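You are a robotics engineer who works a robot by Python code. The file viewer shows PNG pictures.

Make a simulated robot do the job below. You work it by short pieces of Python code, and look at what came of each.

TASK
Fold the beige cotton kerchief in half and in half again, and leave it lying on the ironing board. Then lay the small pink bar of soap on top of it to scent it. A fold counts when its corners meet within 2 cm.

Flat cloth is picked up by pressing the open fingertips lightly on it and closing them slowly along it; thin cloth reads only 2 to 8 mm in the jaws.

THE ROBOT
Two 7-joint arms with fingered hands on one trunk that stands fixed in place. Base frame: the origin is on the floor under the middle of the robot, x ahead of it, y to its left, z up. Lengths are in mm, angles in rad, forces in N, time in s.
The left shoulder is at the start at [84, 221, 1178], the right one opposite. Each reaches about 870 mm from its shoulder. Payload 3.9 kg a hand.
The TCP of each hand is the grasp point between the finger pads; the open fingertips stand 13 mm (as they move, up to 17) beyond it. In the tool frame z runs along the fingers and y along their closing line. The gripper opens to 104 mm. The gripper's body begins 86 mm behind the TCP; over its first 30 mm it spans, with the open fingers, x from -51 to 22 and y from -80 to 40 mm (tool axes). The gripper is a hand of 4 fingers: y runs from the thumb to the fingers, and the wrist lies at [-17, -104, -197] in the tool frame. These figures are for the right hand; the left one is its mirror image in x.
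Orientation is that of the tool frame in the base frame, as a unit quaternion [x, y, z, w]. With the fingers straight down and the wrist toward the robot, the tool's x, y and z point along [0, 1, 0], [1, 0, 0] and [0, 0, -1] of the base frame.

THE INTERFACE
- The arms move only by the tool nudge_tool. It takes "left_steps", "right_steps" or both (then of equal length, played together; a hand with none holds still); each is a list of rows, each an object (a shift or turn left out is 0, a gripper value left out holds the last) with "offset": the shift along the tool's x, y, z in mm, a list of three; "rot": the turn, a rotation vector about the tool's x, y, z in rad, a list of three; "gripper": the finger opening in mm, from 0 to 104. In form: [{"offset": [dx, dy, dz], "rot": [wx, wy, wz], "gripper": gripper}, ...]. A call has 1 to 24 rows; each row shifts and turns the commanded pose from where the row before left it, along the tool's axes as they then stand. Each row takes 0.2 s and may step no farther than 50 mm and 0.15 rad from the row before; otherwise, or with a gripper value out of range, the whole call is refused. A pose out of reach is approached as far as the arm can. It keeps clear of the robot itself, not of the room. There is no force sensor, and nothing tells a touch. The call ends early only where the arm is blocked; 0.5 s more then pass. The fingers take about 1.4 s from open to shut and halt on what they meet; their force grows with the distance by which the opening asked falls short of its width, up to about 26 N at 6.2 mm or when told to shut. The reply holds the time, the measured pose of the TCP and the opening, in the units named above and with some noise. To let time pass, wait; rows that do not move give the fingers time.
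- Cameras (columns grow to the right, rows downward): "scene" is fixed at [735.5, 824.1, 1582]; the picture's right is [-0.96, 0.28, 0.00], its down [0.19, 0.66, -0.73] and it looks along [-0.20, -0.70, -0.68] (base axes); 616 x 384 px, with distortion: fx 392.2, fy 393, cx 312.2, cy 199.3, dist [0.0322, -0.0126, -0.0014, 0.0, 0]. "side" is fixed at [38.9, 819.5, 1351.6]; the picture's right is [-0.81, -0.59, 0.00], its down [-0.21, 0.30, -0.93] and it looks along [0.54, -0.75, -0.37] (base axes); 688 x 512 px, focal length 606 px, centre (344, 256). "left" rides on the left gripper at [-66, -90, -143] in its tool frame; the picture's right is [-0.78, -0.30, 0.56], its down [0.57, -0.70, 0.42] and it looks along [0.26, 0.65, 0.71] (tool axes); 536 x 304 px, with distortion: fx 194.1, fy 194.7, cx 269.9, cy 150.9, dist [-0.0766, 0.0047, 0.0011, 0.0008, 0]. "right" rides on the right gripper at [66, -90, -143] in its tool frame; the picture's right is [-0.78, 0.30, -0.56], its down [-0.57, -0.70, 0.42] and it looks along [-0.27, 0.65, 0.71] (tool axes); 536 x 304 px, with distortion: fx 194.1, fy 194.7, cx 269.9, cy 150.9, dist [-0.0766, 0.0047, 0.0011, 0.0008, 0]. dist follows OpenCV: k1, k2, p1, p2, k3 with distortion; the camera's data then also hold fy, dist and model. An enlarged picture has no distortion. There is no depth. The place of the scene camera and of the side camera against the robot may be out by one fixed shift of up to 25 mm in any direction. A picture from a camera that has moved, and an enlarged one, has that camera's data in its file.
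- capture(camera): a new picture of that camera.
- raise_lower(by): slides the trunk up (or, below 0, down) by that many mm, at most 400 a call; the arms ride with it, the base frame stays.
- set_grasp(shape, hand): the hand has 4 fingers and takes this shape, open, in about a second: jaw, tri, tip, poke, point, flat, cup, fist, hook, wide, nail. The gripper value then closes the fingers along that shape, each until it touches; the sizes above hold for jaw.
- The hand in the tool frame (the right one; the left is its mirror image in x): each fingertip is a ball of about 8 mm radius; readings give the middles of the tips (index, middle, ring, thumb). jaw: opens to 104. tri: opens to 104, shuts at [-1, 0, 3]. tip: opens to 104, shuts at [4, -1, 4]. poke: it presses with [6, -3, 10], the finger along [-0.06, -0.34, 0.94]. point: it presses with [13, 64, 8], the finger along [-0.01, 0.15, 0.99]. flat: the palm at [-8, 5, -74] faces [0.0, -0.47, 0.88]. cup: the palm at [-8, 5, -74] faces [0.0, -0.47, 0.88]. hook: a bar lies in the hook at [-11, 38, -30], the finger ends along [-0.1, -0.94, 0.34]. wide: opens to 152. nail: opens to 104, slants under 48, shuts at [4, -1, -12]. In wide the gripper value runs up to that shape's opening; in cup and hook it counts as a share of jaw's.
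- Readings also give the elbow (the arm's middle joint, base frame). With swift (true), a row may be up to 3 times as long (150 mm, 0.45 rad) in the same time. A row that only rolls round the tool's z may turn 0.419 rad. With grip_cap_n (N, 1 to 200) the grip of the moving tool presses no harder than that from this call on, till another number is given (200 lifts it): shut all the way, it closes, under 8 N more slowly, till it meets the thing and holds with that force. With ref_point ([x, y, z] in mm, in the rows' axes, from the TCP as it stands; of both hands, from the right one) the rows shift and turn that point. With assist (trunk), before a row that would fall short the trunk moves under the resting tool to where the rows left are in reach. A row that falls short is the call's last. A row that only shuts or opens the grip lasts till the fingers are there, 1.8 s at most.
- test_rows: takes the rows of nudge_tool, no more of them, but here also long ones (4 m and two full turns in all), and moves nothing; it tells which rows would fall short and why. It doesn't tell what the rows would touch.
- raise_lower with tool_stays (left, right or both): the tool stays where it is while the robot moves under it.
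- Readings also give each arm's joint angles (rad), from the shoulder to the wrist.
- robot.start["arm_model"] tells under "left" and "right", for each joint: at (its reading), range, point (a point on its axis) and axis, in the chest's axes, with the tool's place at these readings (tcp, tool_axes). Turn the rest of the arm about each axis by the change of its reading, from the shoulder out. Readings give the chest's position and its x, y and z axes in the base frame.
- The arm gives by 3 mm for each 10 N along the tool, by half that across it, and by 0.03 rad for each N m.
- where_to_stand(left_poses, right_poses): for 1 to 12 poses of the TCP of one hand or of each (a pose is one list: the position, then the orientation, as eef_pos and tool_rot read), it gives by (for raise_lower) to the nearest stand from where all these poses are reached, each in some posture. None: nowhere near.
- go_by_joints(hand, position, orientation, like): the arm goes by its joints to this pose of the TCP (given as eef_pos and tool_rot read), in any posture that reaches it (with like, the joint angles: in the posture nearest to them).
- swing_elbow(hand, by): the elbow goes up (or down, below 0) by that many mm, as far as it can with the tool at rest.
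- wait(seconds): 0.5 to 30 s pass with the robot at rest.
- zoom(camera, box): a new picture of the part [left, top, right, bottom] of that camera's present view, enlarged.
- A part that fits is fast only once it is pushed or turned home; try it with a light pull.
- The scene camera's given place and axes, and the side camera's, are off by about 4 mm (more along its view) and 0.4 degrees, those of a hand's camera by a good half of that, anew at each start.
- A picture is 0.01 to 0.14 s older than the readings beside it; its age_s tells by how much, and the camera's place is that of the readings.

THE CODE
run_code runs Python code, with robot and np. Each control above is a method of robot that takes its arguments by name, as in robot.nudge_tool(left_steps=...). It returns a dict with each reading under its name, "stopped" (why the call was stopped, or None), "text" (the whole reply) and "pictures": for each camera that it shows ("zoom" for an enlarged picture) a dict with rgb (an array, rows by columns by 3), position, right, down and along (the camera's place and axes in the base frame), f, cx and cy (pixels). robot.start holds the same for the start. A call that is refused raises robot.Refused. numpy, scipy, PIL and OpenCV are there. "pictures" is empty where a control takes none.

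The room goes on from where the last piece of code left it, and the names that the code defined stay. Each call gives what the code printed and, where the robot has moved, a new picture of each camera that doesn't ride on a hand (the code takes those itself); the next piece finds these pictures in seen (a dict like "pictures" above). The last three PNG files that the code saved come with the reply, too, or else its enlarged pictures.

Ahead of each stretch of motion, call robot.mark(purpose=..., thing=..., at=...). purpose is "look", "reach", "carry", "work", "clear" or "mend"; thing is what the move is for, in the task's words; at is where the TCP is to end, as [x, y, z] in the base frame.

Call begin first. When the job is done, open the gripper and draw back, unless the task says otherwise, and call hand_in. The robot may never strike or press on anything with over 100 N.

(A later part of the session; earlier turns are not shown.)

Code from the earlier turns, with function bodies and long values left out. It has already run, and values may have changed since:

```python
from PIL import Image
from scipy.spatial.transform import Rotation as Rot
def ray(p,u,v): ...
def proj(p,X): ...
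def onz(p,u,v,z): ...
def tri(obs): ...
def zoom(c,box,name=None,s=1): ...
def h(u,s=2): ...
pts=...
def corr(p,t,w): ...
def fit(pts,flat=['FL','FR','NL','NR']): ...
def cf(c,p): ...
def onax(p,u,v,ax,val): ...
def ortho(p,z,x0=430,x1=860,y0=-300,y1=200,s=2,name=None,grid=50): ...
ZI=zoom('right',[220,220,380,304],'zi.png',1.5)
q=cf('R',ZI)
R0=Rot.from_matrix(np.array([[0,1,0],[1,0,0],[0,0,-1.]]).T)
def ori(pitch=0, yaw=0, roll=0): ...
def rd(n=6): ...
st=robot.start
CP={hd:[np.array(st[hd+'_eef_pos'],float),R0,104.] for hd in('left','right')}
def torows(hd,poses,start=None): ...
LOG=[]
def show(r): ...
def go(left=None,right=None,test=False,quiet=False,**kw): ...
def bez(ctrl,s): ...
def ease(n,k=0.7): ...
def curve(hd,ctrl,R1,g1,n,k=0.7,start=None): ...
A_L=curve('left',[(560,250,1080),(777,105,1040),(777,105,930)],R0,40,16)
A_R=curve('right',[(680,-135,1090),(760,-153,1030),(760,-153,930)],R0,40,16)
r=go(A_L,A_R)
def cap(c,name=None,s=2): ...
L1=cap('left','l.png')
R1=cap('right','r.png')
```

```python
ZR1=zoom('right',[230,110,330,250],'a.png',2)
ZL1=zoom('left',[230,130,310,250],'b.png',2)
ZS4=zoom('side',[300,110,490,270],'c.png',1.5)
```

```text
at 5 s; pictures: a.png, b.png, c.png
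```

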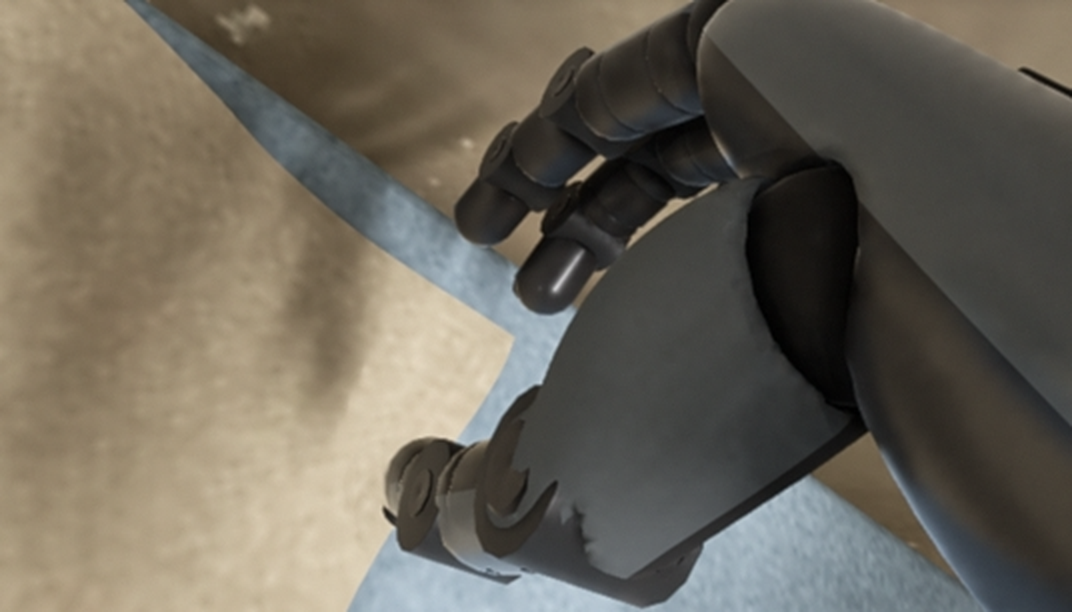

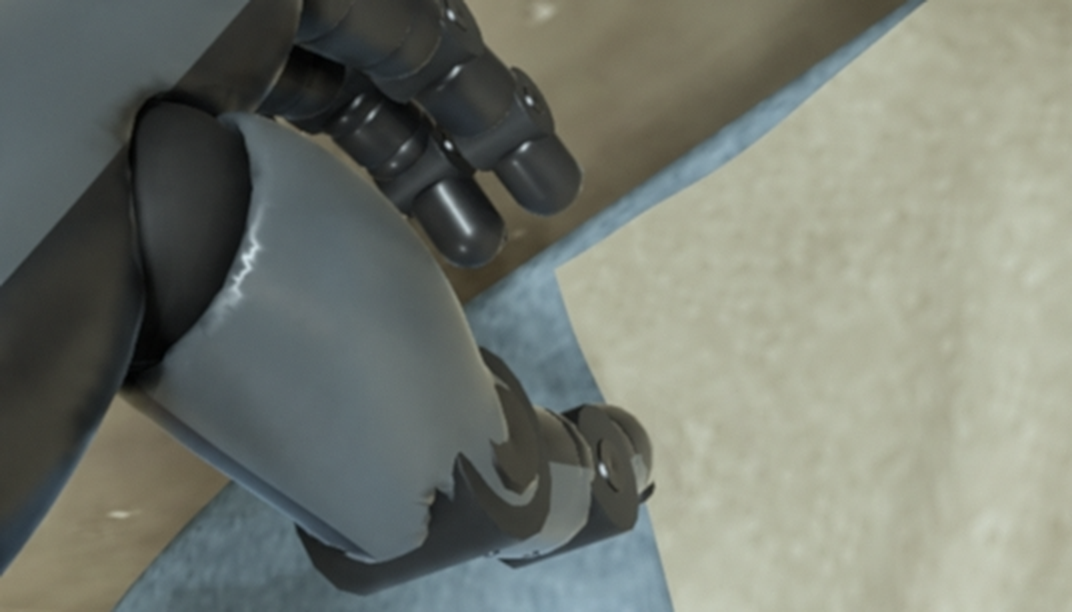

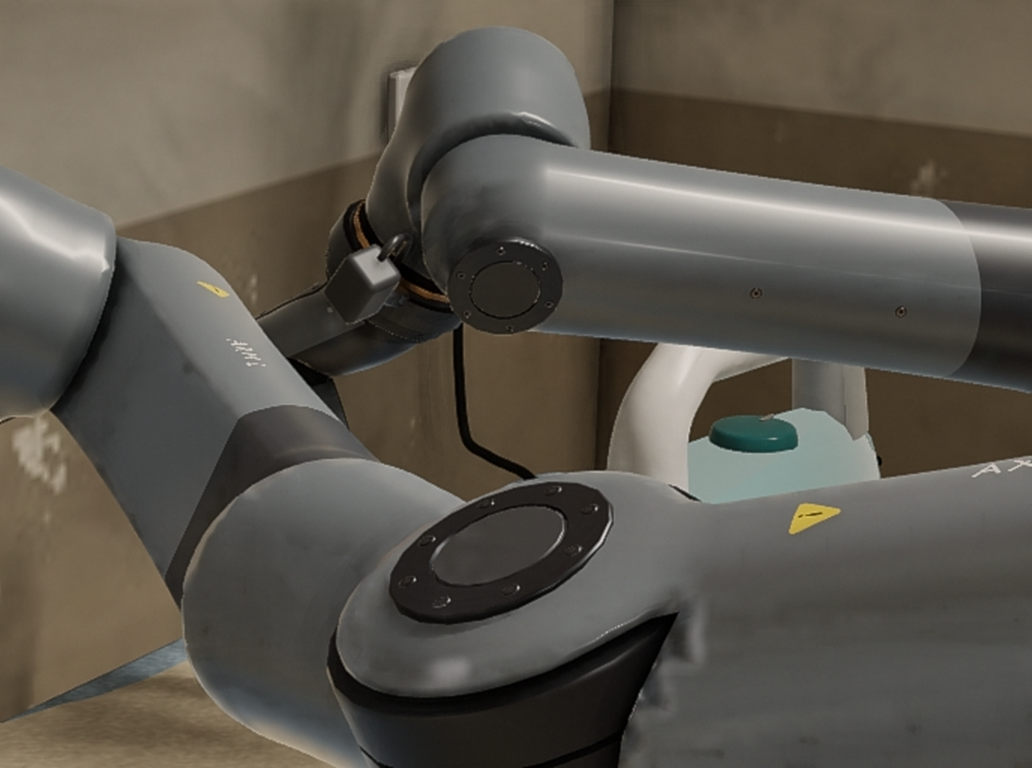

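```python
ZL1b=zoom('left',[470,0,536,60],'a.png',2)
ZR1b=zoom('right',[20,0,100,50],'b.png',2)
for p in (L1,ZL1,ZL1b,R1,ZR1,ZR1b): print(p['position'],np.array(p['along'])*1000)
r=LOG[-1]
for hd,z in(('left',ZL1),('right',ZR1)):
    tw=np.array(r[hd+'_eef_pos'])+Rot.from_quat(r[hd+'_tool_rot']).apply(r[hd+'_fingertips'])
    print(hd,proj(z,tw)*2+0.5, z['f'])
```

```text
[ 687.7   41.6 1073.9] [ 646.6  266.2 -714.9]
[ 687.7   41.6 1073.8] [ 647.   266.1 -714.6]
[ 687.7   41.6 1073.8] [ 647.   266.1 -714.6]
[ 669.4  -86.1 1076. ] [ 647.4 -266.2 -714.1]
[ 669.4  -86.3 1076.1] [ 647.5 -266.2 -714.1]
[ 669.4  -86.3 1076.1] [ 647.5 -266.2 -714.1]
left [[548.8 163. ]
 [473.5 211.9]
 [384.9 255.4]
 [605.1 433. ]] 487.1
right [[499.  140.3]
 [541.6 269.5]
 [614.6 311.9]
 [424.3 473.6]] 416.9
at 5 s; pictures: a.png, b.png
```

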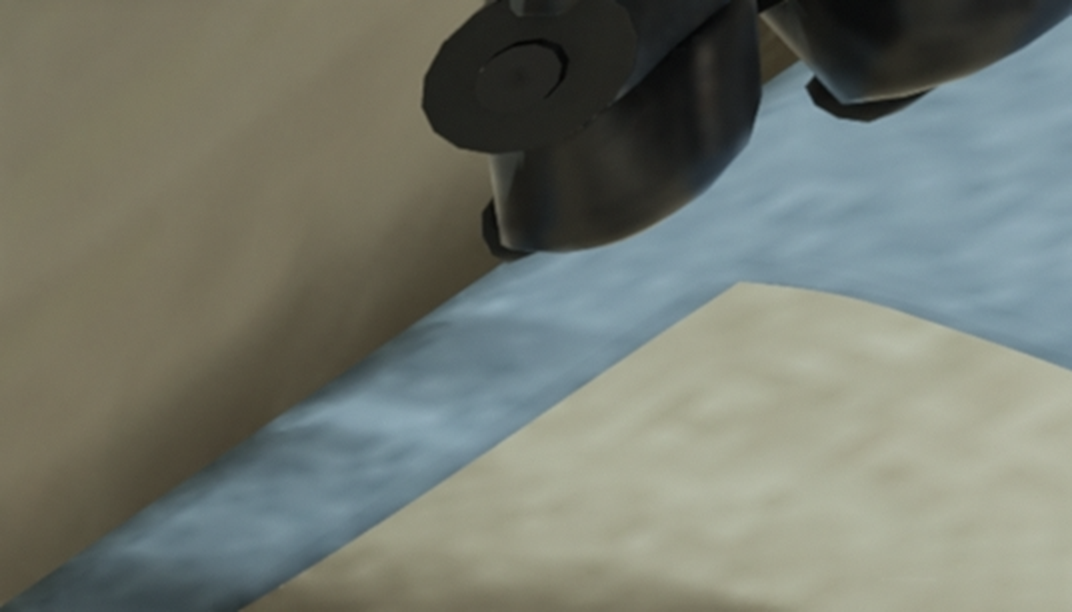

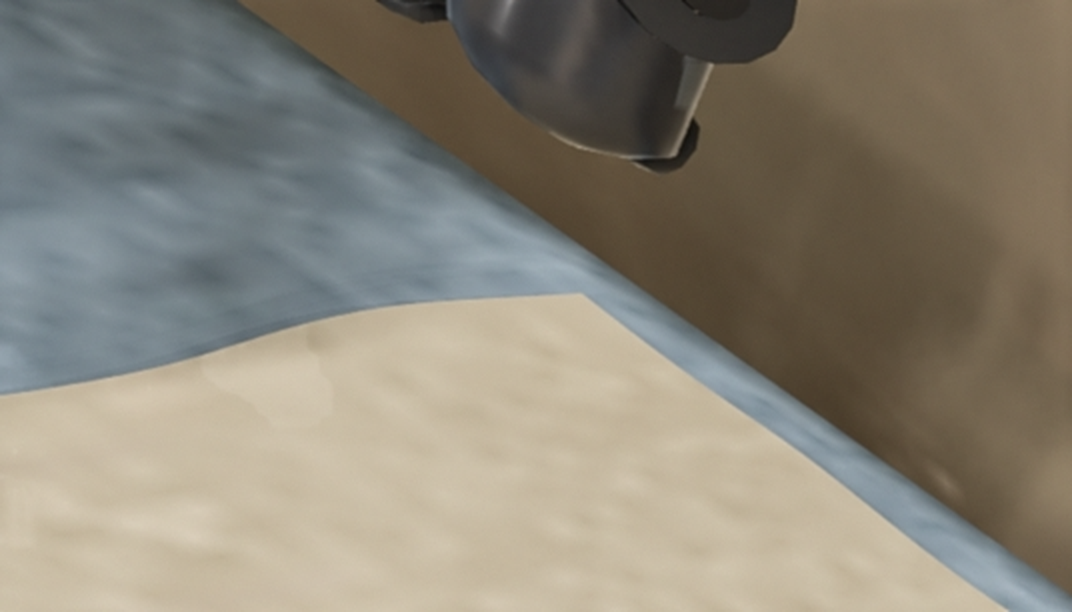

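```python
pts['FL']+=[('L',ZL1,h(555),h(269)),('R',ZR1b,h(584),h(294))]
pts['FR']+=[('R',ZR1,h(513),h(337)),('L',ZL1b,h(740),h(282))]
print(tri([x[1:] for x in pts['FL'][-2:]]),tri([x[1:] for x in pts['FR'][-2:]]))
pts['wall1']+=[('R',R1,h(646),h(199))]
pts['wall2']+=[('R',R1,h(426),h(231)),('L',L1,h(744),h(185))]
S,C,zb,X=fit(pts)
ZR1=zoom('right',[230,110,330,250],'a.png',2)
p=ZR1
tw=np.array(r['right_eef_pos'])+Rot.from_quat(r['right_tool_rot']).apply([[10,y,4] for y in (28,34,40,46)])
print(proj(cf('R',p),tw)*2+.5)
for hd,c,z in(('left','L',ZL1),('right','R',ZR1)):
    tw=np.array(r[hd+'_eef_pos'])+Rot.from_quat(r[hd+'_tool_rot']).apply(r[hd+'_fingertips'])
    print(hd,proj(cf(c,z),tw)*2+0.5)
```

```text
(array([816. , 125.8, 880.6]), [1.1, 1.1]) (array([ 806.6, -191. ,  868.8]), [0.8, 0.8])
S [11.5 -0.7 -4.6] zb 882.38725300595 +- 1.7093923059274077 cost 33.00755754364033
R [ 0.7  1.5 -2.2] [-0.5 -2.2  0.6]
L [-0.8 -1.5  2.3] [-2.8 -0.5 -0.9]
sc [ 1.  -1.7  0.3] [-1.9  0.6 -0.5]
sd [-0.4  1.6 -0.5] [ 1.5 -1.4 -0.3]
FL [815.3 124.4 882. ]
FR [ 798.3 -181.1  882.8]
NL [511.3 128.  882.5]
NR [ 495.6 -177.5  882.2]
ring [638.8 475.3 920.6]
ironF [ 695.3 -258.6  891.4]
ironN [ 585.6 -261.9  888.7]
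wall1 [ 893.4 -163.6  963.8]
wall2 [899.9 -60.8 808.1]
[[481.  227.9]
 [488.6 209.4]
 [495.9 191.7]
 [502.9 174.6]]
left [[545.9 169.9]
 [471.5 218.1]
 [383.9 260.9]
 [600.9 437. ]]
right [[506.4 143.2]
 [549.9 273.4]
 [623.3 316.1]
 [433.7 480.4]]
at 5 s; pictures: a.png
```

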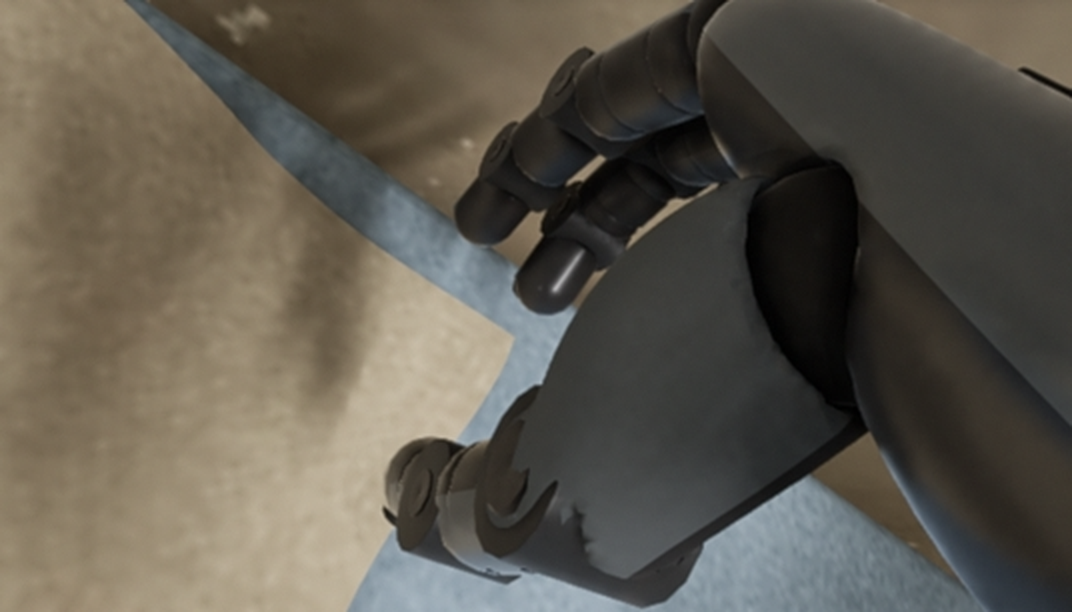

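```python
gl=np.array([780,104.5,897.]);gr=np.array([763,-154,897.])
robot.mark(purpose='reach',thing='beige cotton kerchief (far corners)',at=[780,104.5,893])
r=go(curve('left',[(780,104.5,915),gl],R0,40,5),curve('right',[(763,-154,915),gr],R0,40,5))
def step(dl=None,dr=None,gl=None,gr=None,n=1,**kw):
    a={}
    for hd,d,g in(('left',dl,gl),('right',dr,gr)):
        if d is None and g is None: continue
        p,Rr,g0=CP[hd];d=np.zeros(3) if d is None else np.array(d,float)
        a[hd]=[(p+d*(i+1)/n,Rr,g0 if g is None else g0+(g-g0)*(i+1)/n) for i in range(n)]
    return go(**a,**kw)
r=step([0,0,-2],[0,0,-2])
r=step([0,0,-2],[0,0,-2])
ZL2_=zoom('left',[240,140,320,240],'a.png',2)
ZR2_=zoom('right',[220,140,300,240],'b.png',2)
ZS5=zoom('side',[200,230,300,310],'c.png',1.5)
```

```text
left p [781.  104.5 897.7] err [1.  0.  0.7] rot err mrad [ 0.   0.  -1.4] gap 41.0 elbow [359.8, 269.7, 1087.7]
   tips [[-8.3, 26.5, 4.3], [11.2, 27.3, 4.1], [32.0, 28.1, -0.2], [0.3, -28.2, 3.5]] tipz [893.4 893.6 897.9 894.2] j [1.14, 0.46, -0.98, 1.0, 0.72, -1.06, 0.8]
right p [ 763.7 -153.7  899.1] err [0.7 0.3 2.1] rot err mrad [-1.4  1.4  0. ] gap 40.7 elbow [335.4, -307.7, 1064.2]
   tips [[9.0, 27.8, 4.4], [-10.5, 28.0, 2.8], [-31.6, 28.3, -0.8], [0.2, -29.4, 2.8]] tipz [894.6 896.3 899.9 896.3] j [1.0, 0.55, -0.81, 1.17, 0.64, -1.12, 0.72]
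t 5.9 stopped None chest [0.6, 0.1, 1172.3]
left p [779.1 104.7 895.8] err [-0.9  0.2  0.8] rot err mrad [ 1.4  1.4 -1.4] gap 41.0 elbow [357.9, 271.7, 1089.3]
   tips [[-8.3, 26.5, 4.3], [11.2, 27.3, 4.1], [32.0, 28.1, -0.2], [0.3, -28.2, 3.5]] tipz [891.5 891.7 896.  892.3] j [1.13, 0.46, -0.98, 1.01, 0.71, -1.06, 0.8]
right p [ 762.8 -153.5  895.8] err [-0.2  0.5  0.8] rot err mrad [-1.4  1.4  0. ] gap 40.7 elbow [338.2, -309.0, 1061.2]
   tips [[9.0, 27.8, 4.4], [-10.5, 28.0, 2.8], [-31.6, 28.3, -0.8], [0.2, -29.4, 2.8]] tipz [891.3 893.  896.6 893. ] j [0.99, 0.55, -0.81, 1.17, 0.64, -1.12, 0.73]
t 6.4 stopped None chest [0.5, 0.2, 1172.3]
left p [780.  103.8 893.3] err [ 0.  -0.7  0.3] rot err mrad [ 1.4  1.4 -1.4] gap 41.0 elbow [359.9, 271.2, 1086.1]
   tips [[-8.3, 26.5, 4.3], [11.2, 27.3, 4.1], [32.0, 28.1, -0.2], [0.3, -28.2, 3.5]] tipz [889.  889.2 893.5 889.8] j [1.13, 0.46, -0.98, 1.0, 0.71, -1.05, 0.8]
right p [ 764.1 -154.9  894.5] err [ 1.1 -0.9  1.5] rot err mrad [-1.4  1.4  0. ] gap 40.7 elbow [338.9, -304.3, 1063.0]
   tips [[9.0, 27.8, 4.4], [-10.5, 28.0, 2.8], [-31.6, 28.3, -0.8], [0.2, -29.4, 2.8]] tipz [890.  891.7 895.3 891.7] j [0.99, 0.54, -0.82, 1.17, 0.64, -1.12, 0.73]
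t 7.0 stopped None chest [0.7, 0.2, 1172.3]
at 7 s; pictures: scene, side, a.png, b.png, c.png
```

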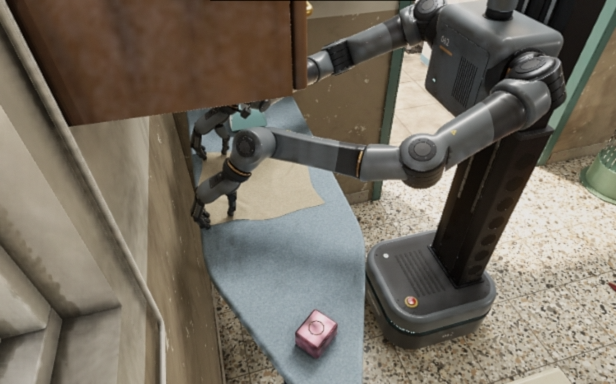

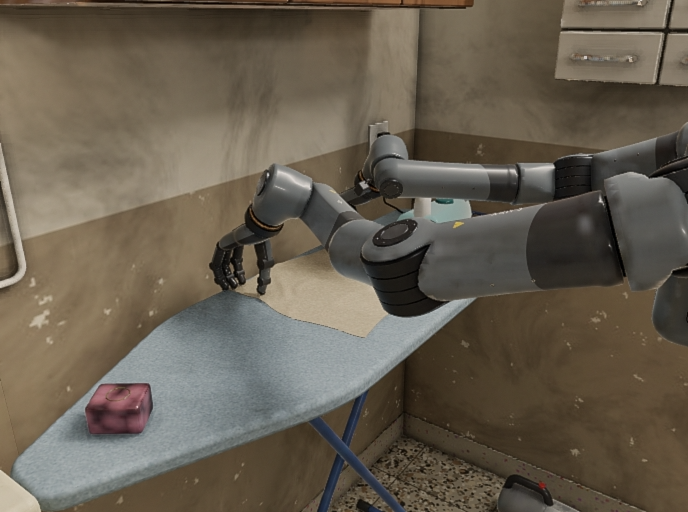

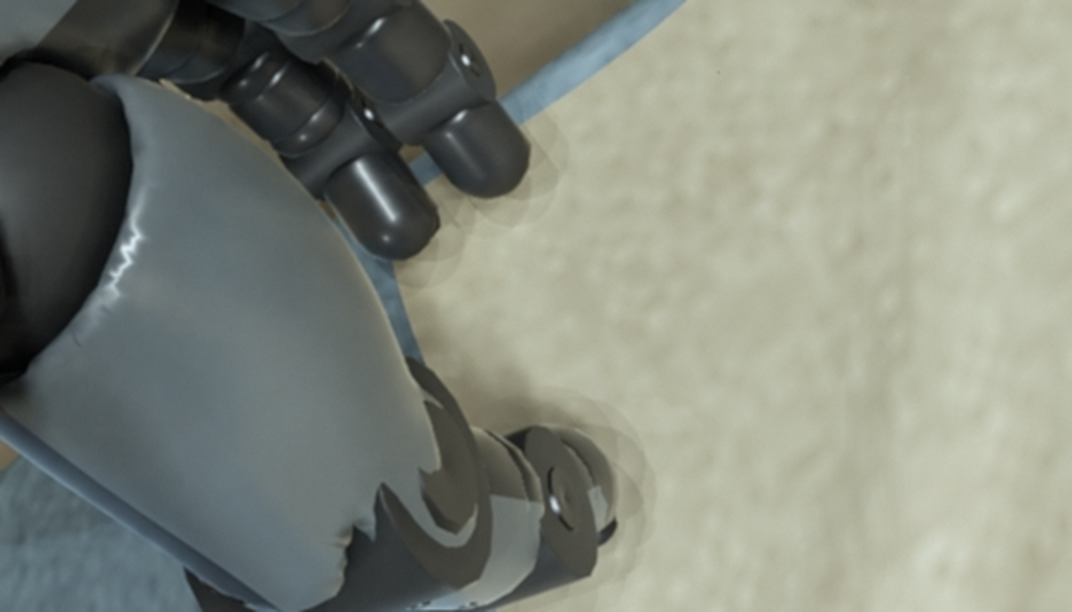

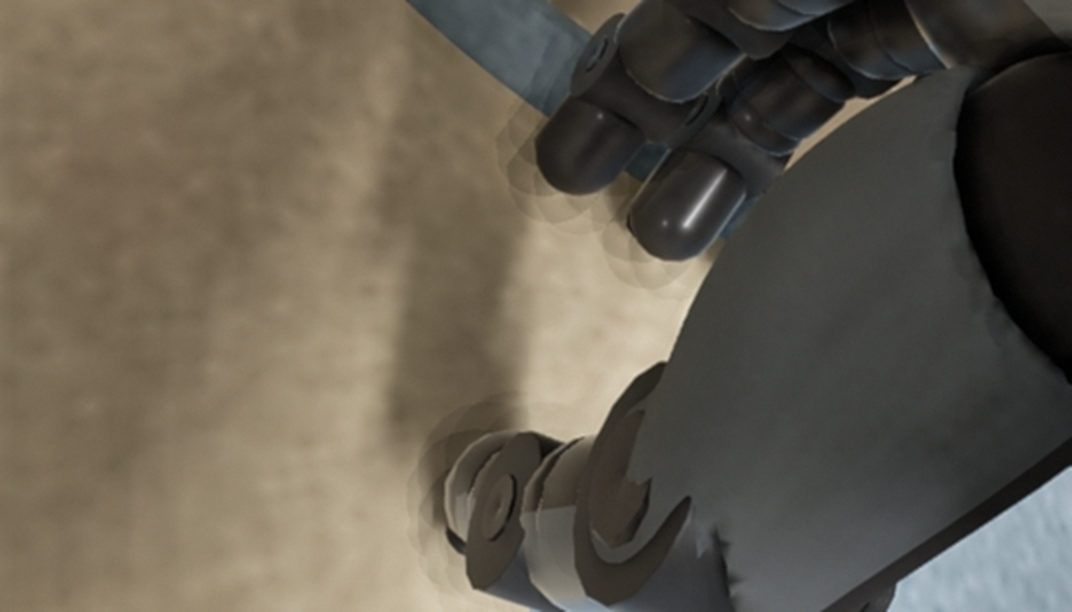

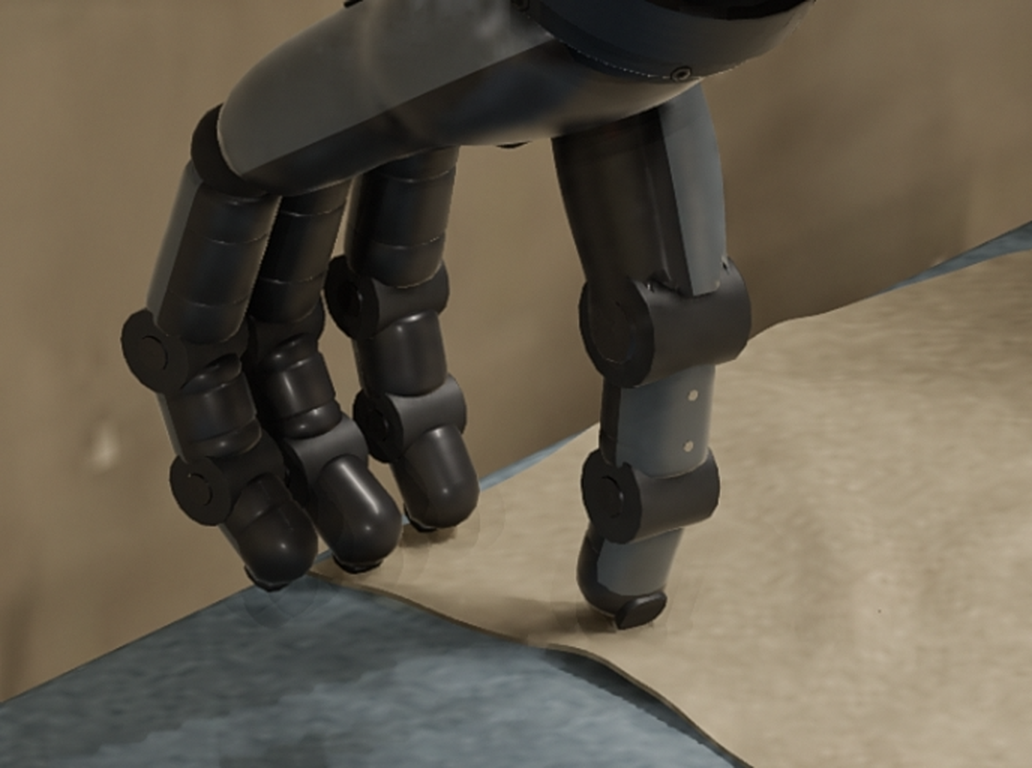

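```python
base={hd:np.array(r[hd+'_fingertips']) for hd in('left','right')}
def defl(r,hd): return np.abs(np.array(r[hd+'_fingertips'])-base[hd]).max(1)
done={'left':False,'right':False}
for i in range(4):
    r=step(None if done['left'] else [0,0,-1.5],None if done['right'] else [0,0,-1.5],quiet=True)
    for hd in done:
        d=defl(r,hd);print(i,hd,CP[hd][0][2],r[hd+'_eef_pos'][2],d)
        if d.max()>=0.15: done[hd]=True
    if all(done.values()): break
show(r)
ZS5=zoom('side',[200,250,280,310],'c.png',1.5)
```

```text
0 left 891.5 891.2 [0. 0. 0. 0.]
0 right 891.5 893.9 [0. 0. 0. 0.]
1 left 890.0 890.8 [0. 0. 0. 0.]
1 right 890.0 893.6 [0. 0. 0. 0.]
2 left 888.5 891.1 [0. 0. 0. 0.]
2 right 888.5 893.0 [0. 0. 0. 0.]
3 left 887.0 892.2 [0.  0.  0.  2.7]
3 right 887.0 893.0 [0.  0.  0.  2.3]
left p [779.2 105.4 892.2] err [-0.8  0.9  5.2] rot err mrad [-2.8 -8.5  0. ] gap 40.7 elbow [355.6, 271.5, 1086.3]
   tips [[-8.3, 26.5, 4.3], [11.2, 27.3, 4.1], [32.0, 28.1, -0.2], [-0.1, -28.7, 0.8]] tipz [888.1 888.3 892.5 891.2] j [1.13, 0.45, -0.98, 1.0, 0.7, -1.04, 0.81]
right p [ 762.4 -153.9  893. ] err [-0.6  0.1  6. ] rot err mrad [ 0.  -5.7 -1.4] gap 39.7 elbow [336.9, -305.5, 1059.5]
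   tips [[9.0, 27.8, 4.4], [-10.5, 28.0, 2.8], [-31.6, 28.3, -0.8], [0.1, -27.1, 2.9]] tipz [888.8 890.4 894.  889.9] j [0.98, 0.54, -0.82, 1.16, 0.63, -1.11, 0.73]
t 9.2 stopped None chest [-1.3, -0.6, 1173.2]
at 9 s; pictures: scene, side, c.png
```

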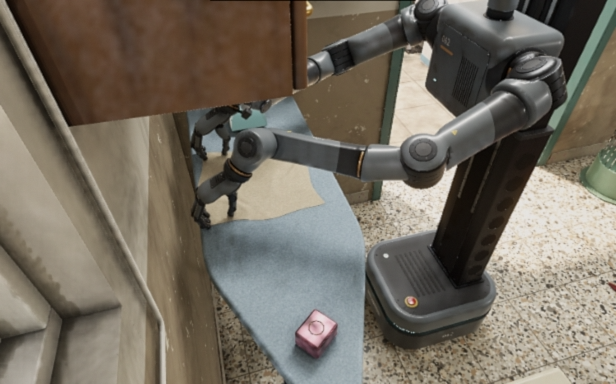

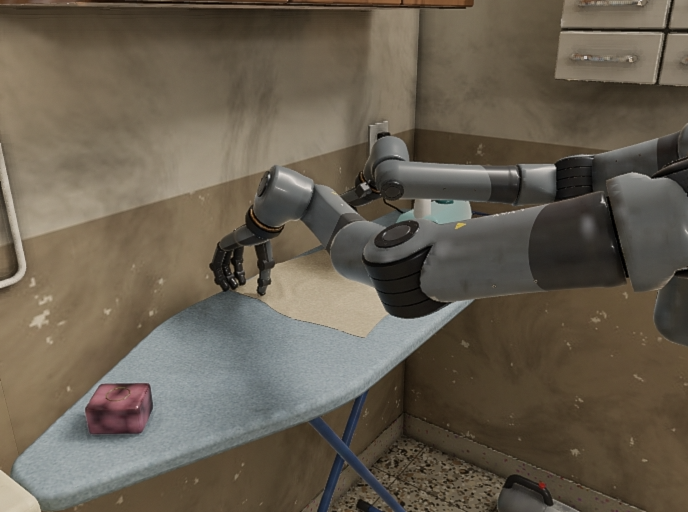

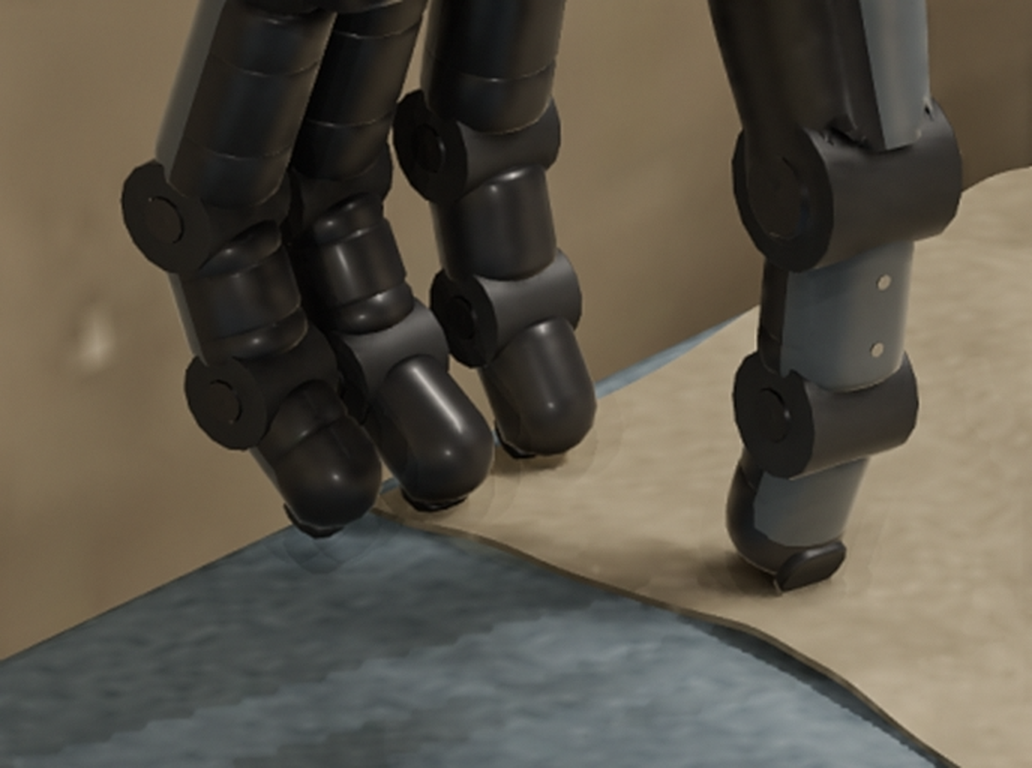

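```python
robot.mark(purpose='work',thing='pinch the far corners of the kerchief',at=[780,104.5,891])
pl=np.array([780,104.5,888.5]);pr=np.array([763,-154,890.])
gs=[36,32,28,24,20,16,12,8,4,0,0,0]
r=go([(pl,R0,g) for g in gs],[(pr,R0,g) for g in gs])
za=zoom('left',[240,140,320,240],'a.png',2)
zb_=zoom('right',[220,140,300,240],'b.png',2)
zc=zoom('side',[200,250,280,310],'c.png',1.5)
```

```text
left p [779.2 102.8 892.5] err [-0.8 -1.7  4. ] rot err mrad [ 1.4 -1.4  0. ] gap 2.1 elbow [357.5, 271.8, 1085.6]
   tips [[-7.5, 6.7, 3.0], [11.1, 8.3, 2.7], [30.2, 4.5, 0.3], [-1.2, 4.4, -1.1]] tipz [889.5 889.8 892.2 893.6] j [1.13, 0.45, -0.98, 0.99, 0.71, -1.04, 0.81]
right p [ 762.3 -153.8  893. ] err [-0.7  0.2  3. ] rot err mrad [0. 0. 0.] gap 0.2 elbow [336.9, -305.5, 1059.5]
   tips [[5.8, 3.5, 4.2], [-11.2, 3.0, 4.1], [-28.7, -0.5, -0.4], [-1.8, 1.7, 1.8]] tipz [888.8 888.9 893.4 891.2] j [0.99, 0.54, -0.82, 1.17, 0.63, -1.12, 0.73]
t 13.6 stopped None chest [-0.6, 0.1, 1172.8]
at 14 s; pictures: scene, side, a.png, b.png, c.png
```

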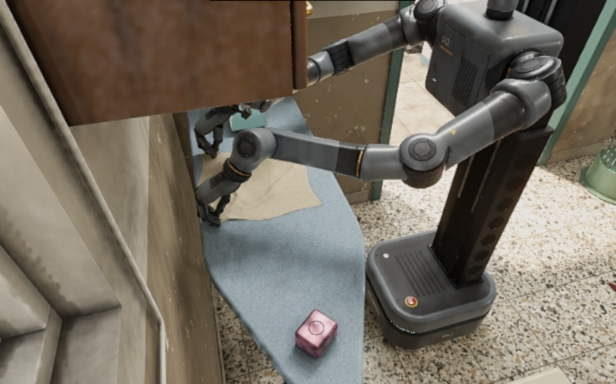

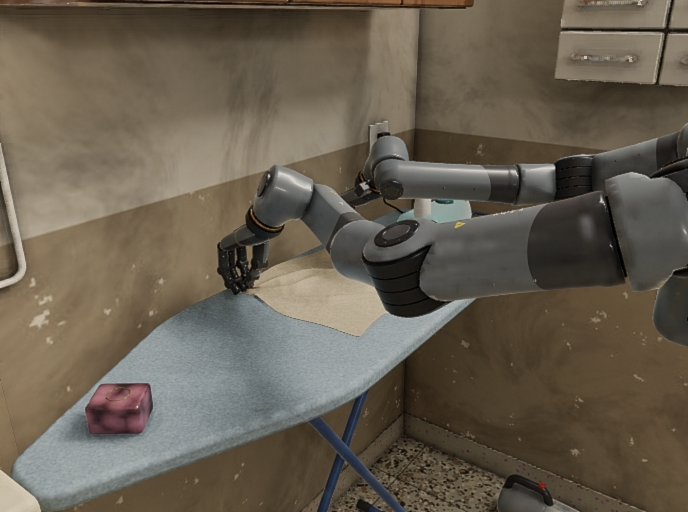

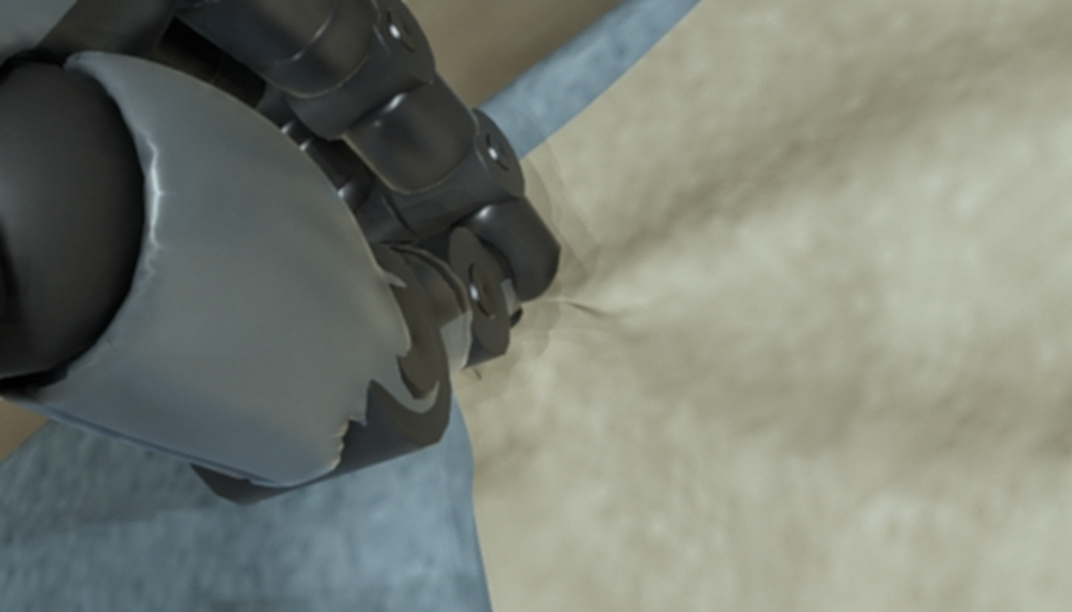

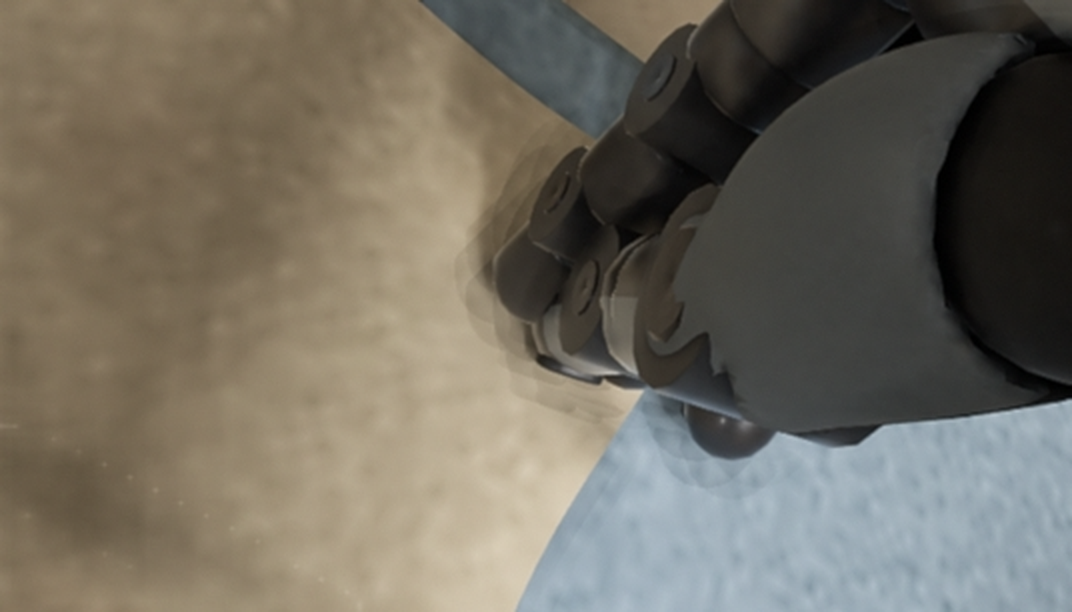

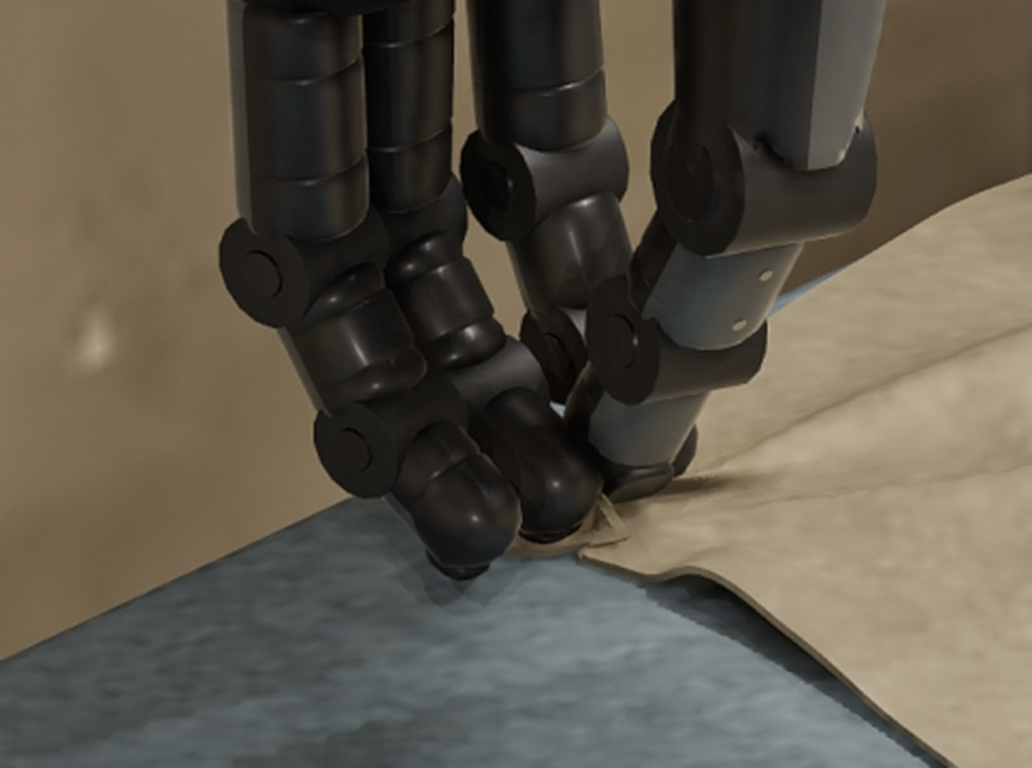

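```python
za=zoom('left',[470,0,536,60],'a.png',2)
zb_=zoom('scene',[180,115,260,175],'b.png',2)
zc=zoom('right',[20,0,100,60],'c.png',2)
```

```text
at 14 s; pictures: a.png, b.png, c.png
```

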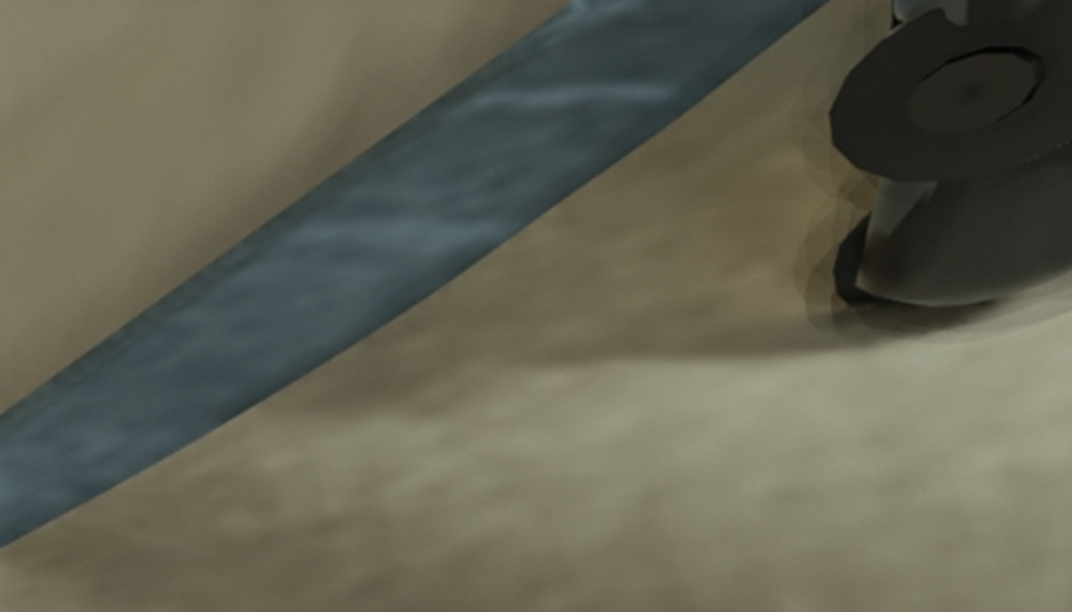

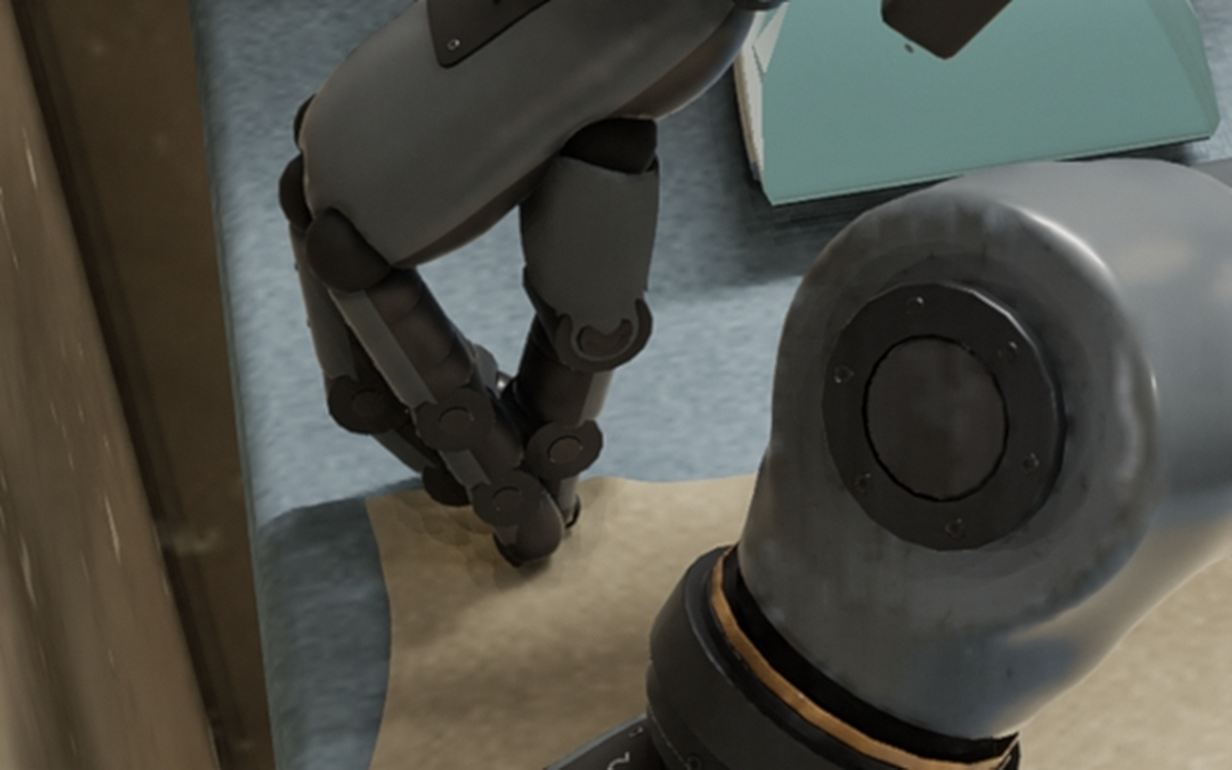

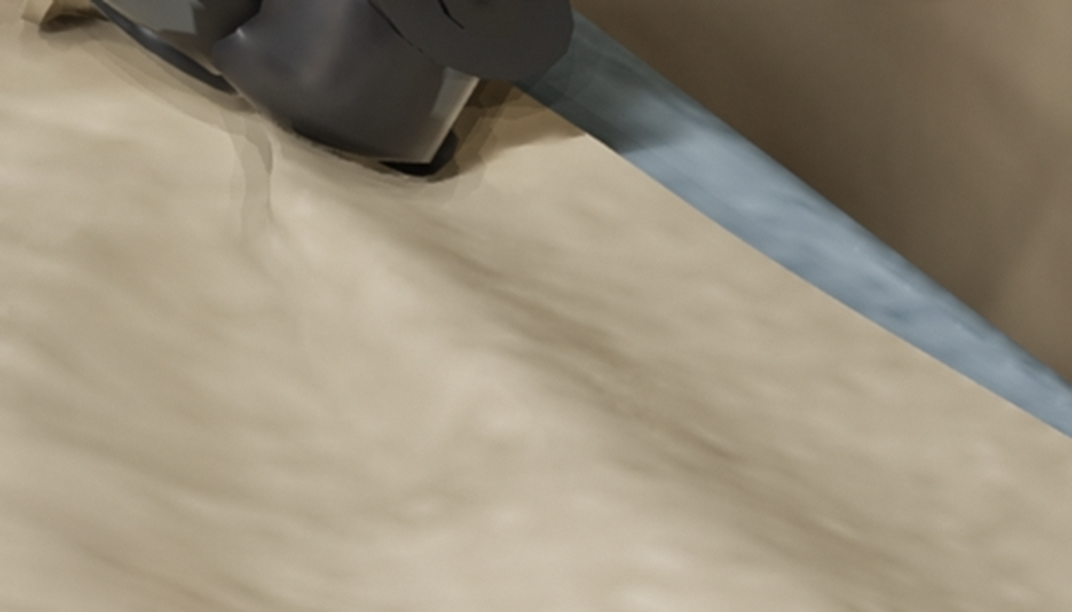

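```python
robot.mark(purpose='work',thing='lift the far corners of the kerchief',at=[777,104.5,907])
r=go(curve('left',[(779,104.5,900),(777,104.5,907)],R0,0,4),curve('right',[(762,-154,900),(760,-154,907)],R0,0,4))
za=zoom('side',[200,240,280,300],'a.png',1.5)
zb_=zoom('scene',[180,115,260,175],'b.png',2)
zc=zoom('right',[200,120,320,260],'c.png',2)
```

```text
left p [776.6 103.  908.5] err [-0.4 -1.5  1.5] rot err mrad [2.8 0.  0. ] gap 1.9 elbow [358.0, 273.8, 1089.4]
   tips [[-6.7, 5.8, 2.4], [11.1, 8.3, 2.7], [30.2, 4.5, 0.3], [-0.4, 5.0, -1.5]] tipz [906.1 905.8 908.3 910. ] j [1.14, 0.47, -0.96, 1.04, 0.71, -1.09, 0.81]
right p [ 759.5 -153.3  907.8] err [-0.5  0.7  0.8] rot err mrad [1.4 1.4 0. ] gap 0.2 elbow [337.1, -311.1, 1067.3]
   tips [[6.6, 6.4, 3.8], [-11.8, 3.8, 4.2], [-30.6, 4.0, 0.0], [-1.5, -3.4, 3.2]] tipz [904.  903.6 907.8 904.6] j [0.99, 0.56, -0.8, 1.21, 0.64, -1.15, 0.73]
t 14.9 stopped None chest [-0.4, 0.7, 1172.2]
at 16 s; pictures: scene, side, a.png, b.png, c.png
```

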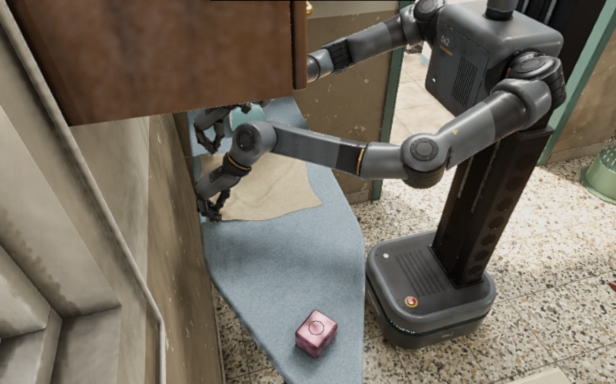

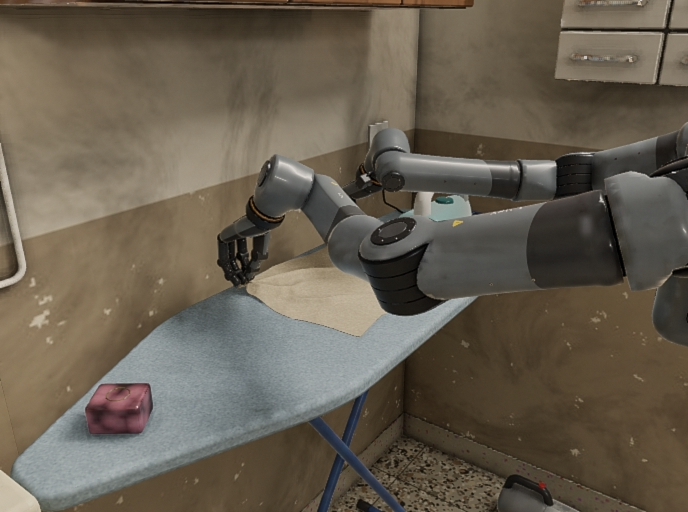

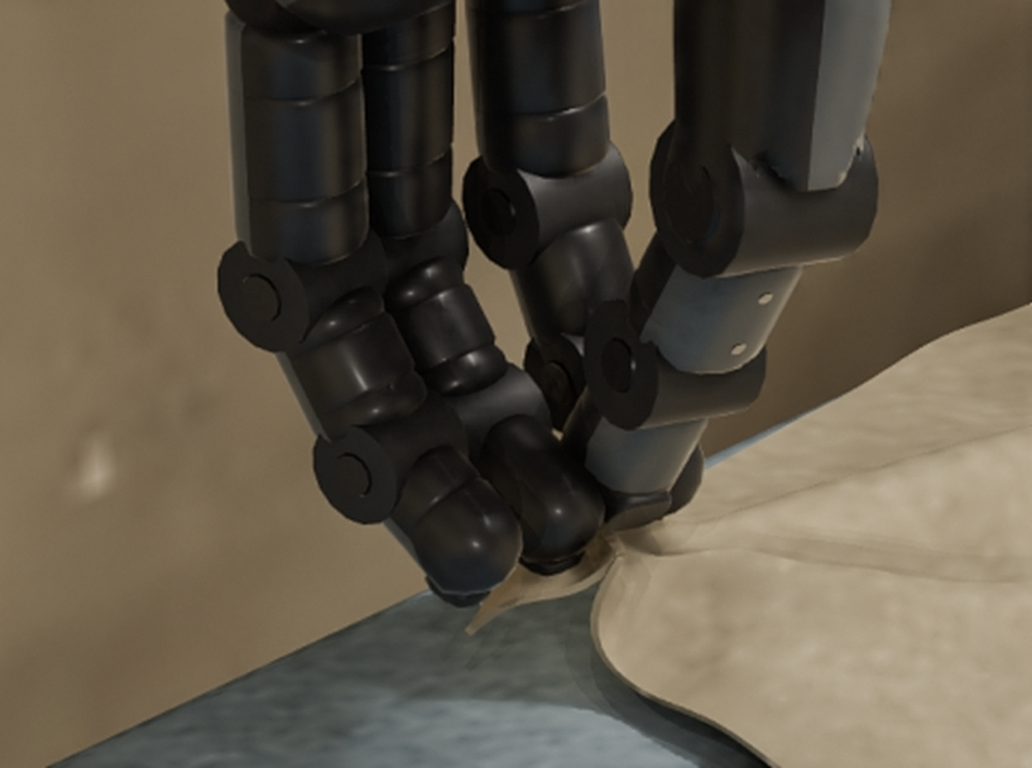

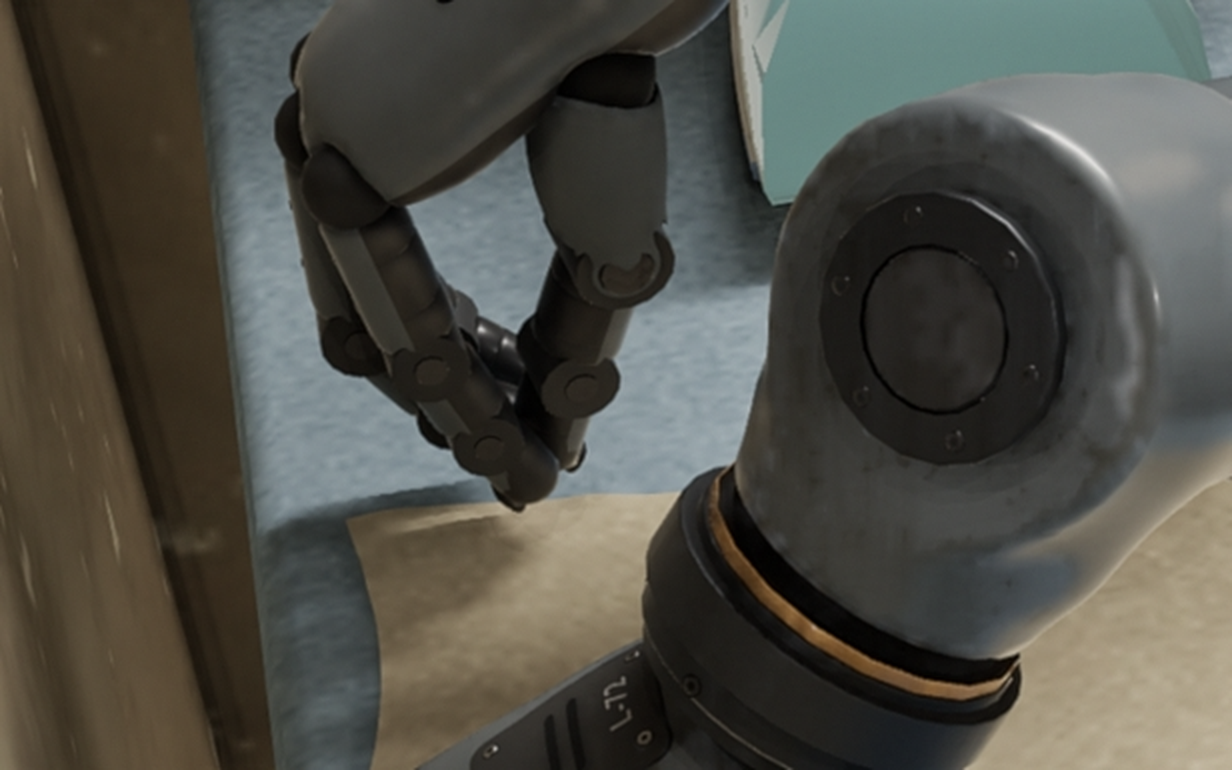

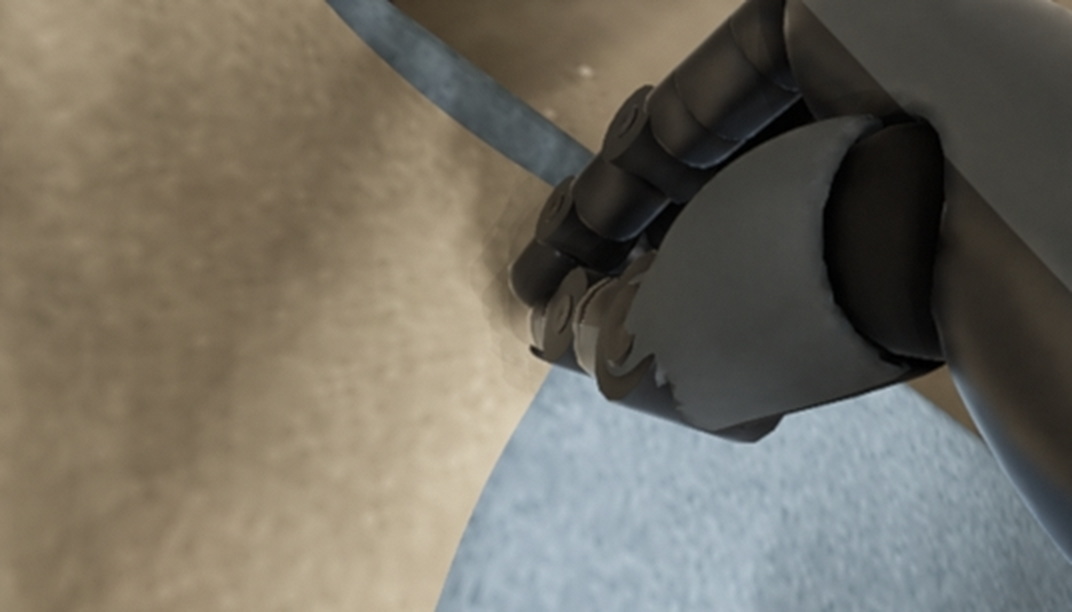

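```python
q=cf('sc',zb_)
print('FR when closed',onz(q,h(365),h(497),882),'now',onz(q,h(346),h(520),882))
print([onz(q,h(u),h(v),882) for u,v in[(376,610),(381,680),(373,765),(450,505),(560,497),(670,492)]])
R2=cap('right');L2=cap('left');SC2=cap('scene')
a=ortho(cf('R',R2),882,x0=600,x1=850,y0=-250,y1=180,s=2.5,name='a.png')
b=ortho(cf('sc',zoom('scene',[180,120,340,240])),882,name='b.png')
zc=zoom('scene',[185,190,245,235],'c.png',1.5)
```

```text
FR when closed [ 800.4 -176.8  882. ] now [ 805.3 -169.   882. ]
[array([ 801.5, -132.8,  882. ]), array([ 802.5, -106.9,  882. ]), array([806.7, -77.3, 882. ]), array([ 781.9, -168.1,  882. ]), array([ 757.3, -164.1,  882. ]), array([ 732.7, -159. ,  882. ])]
at 19 s; pictures: a.png, b.png, c.png
```

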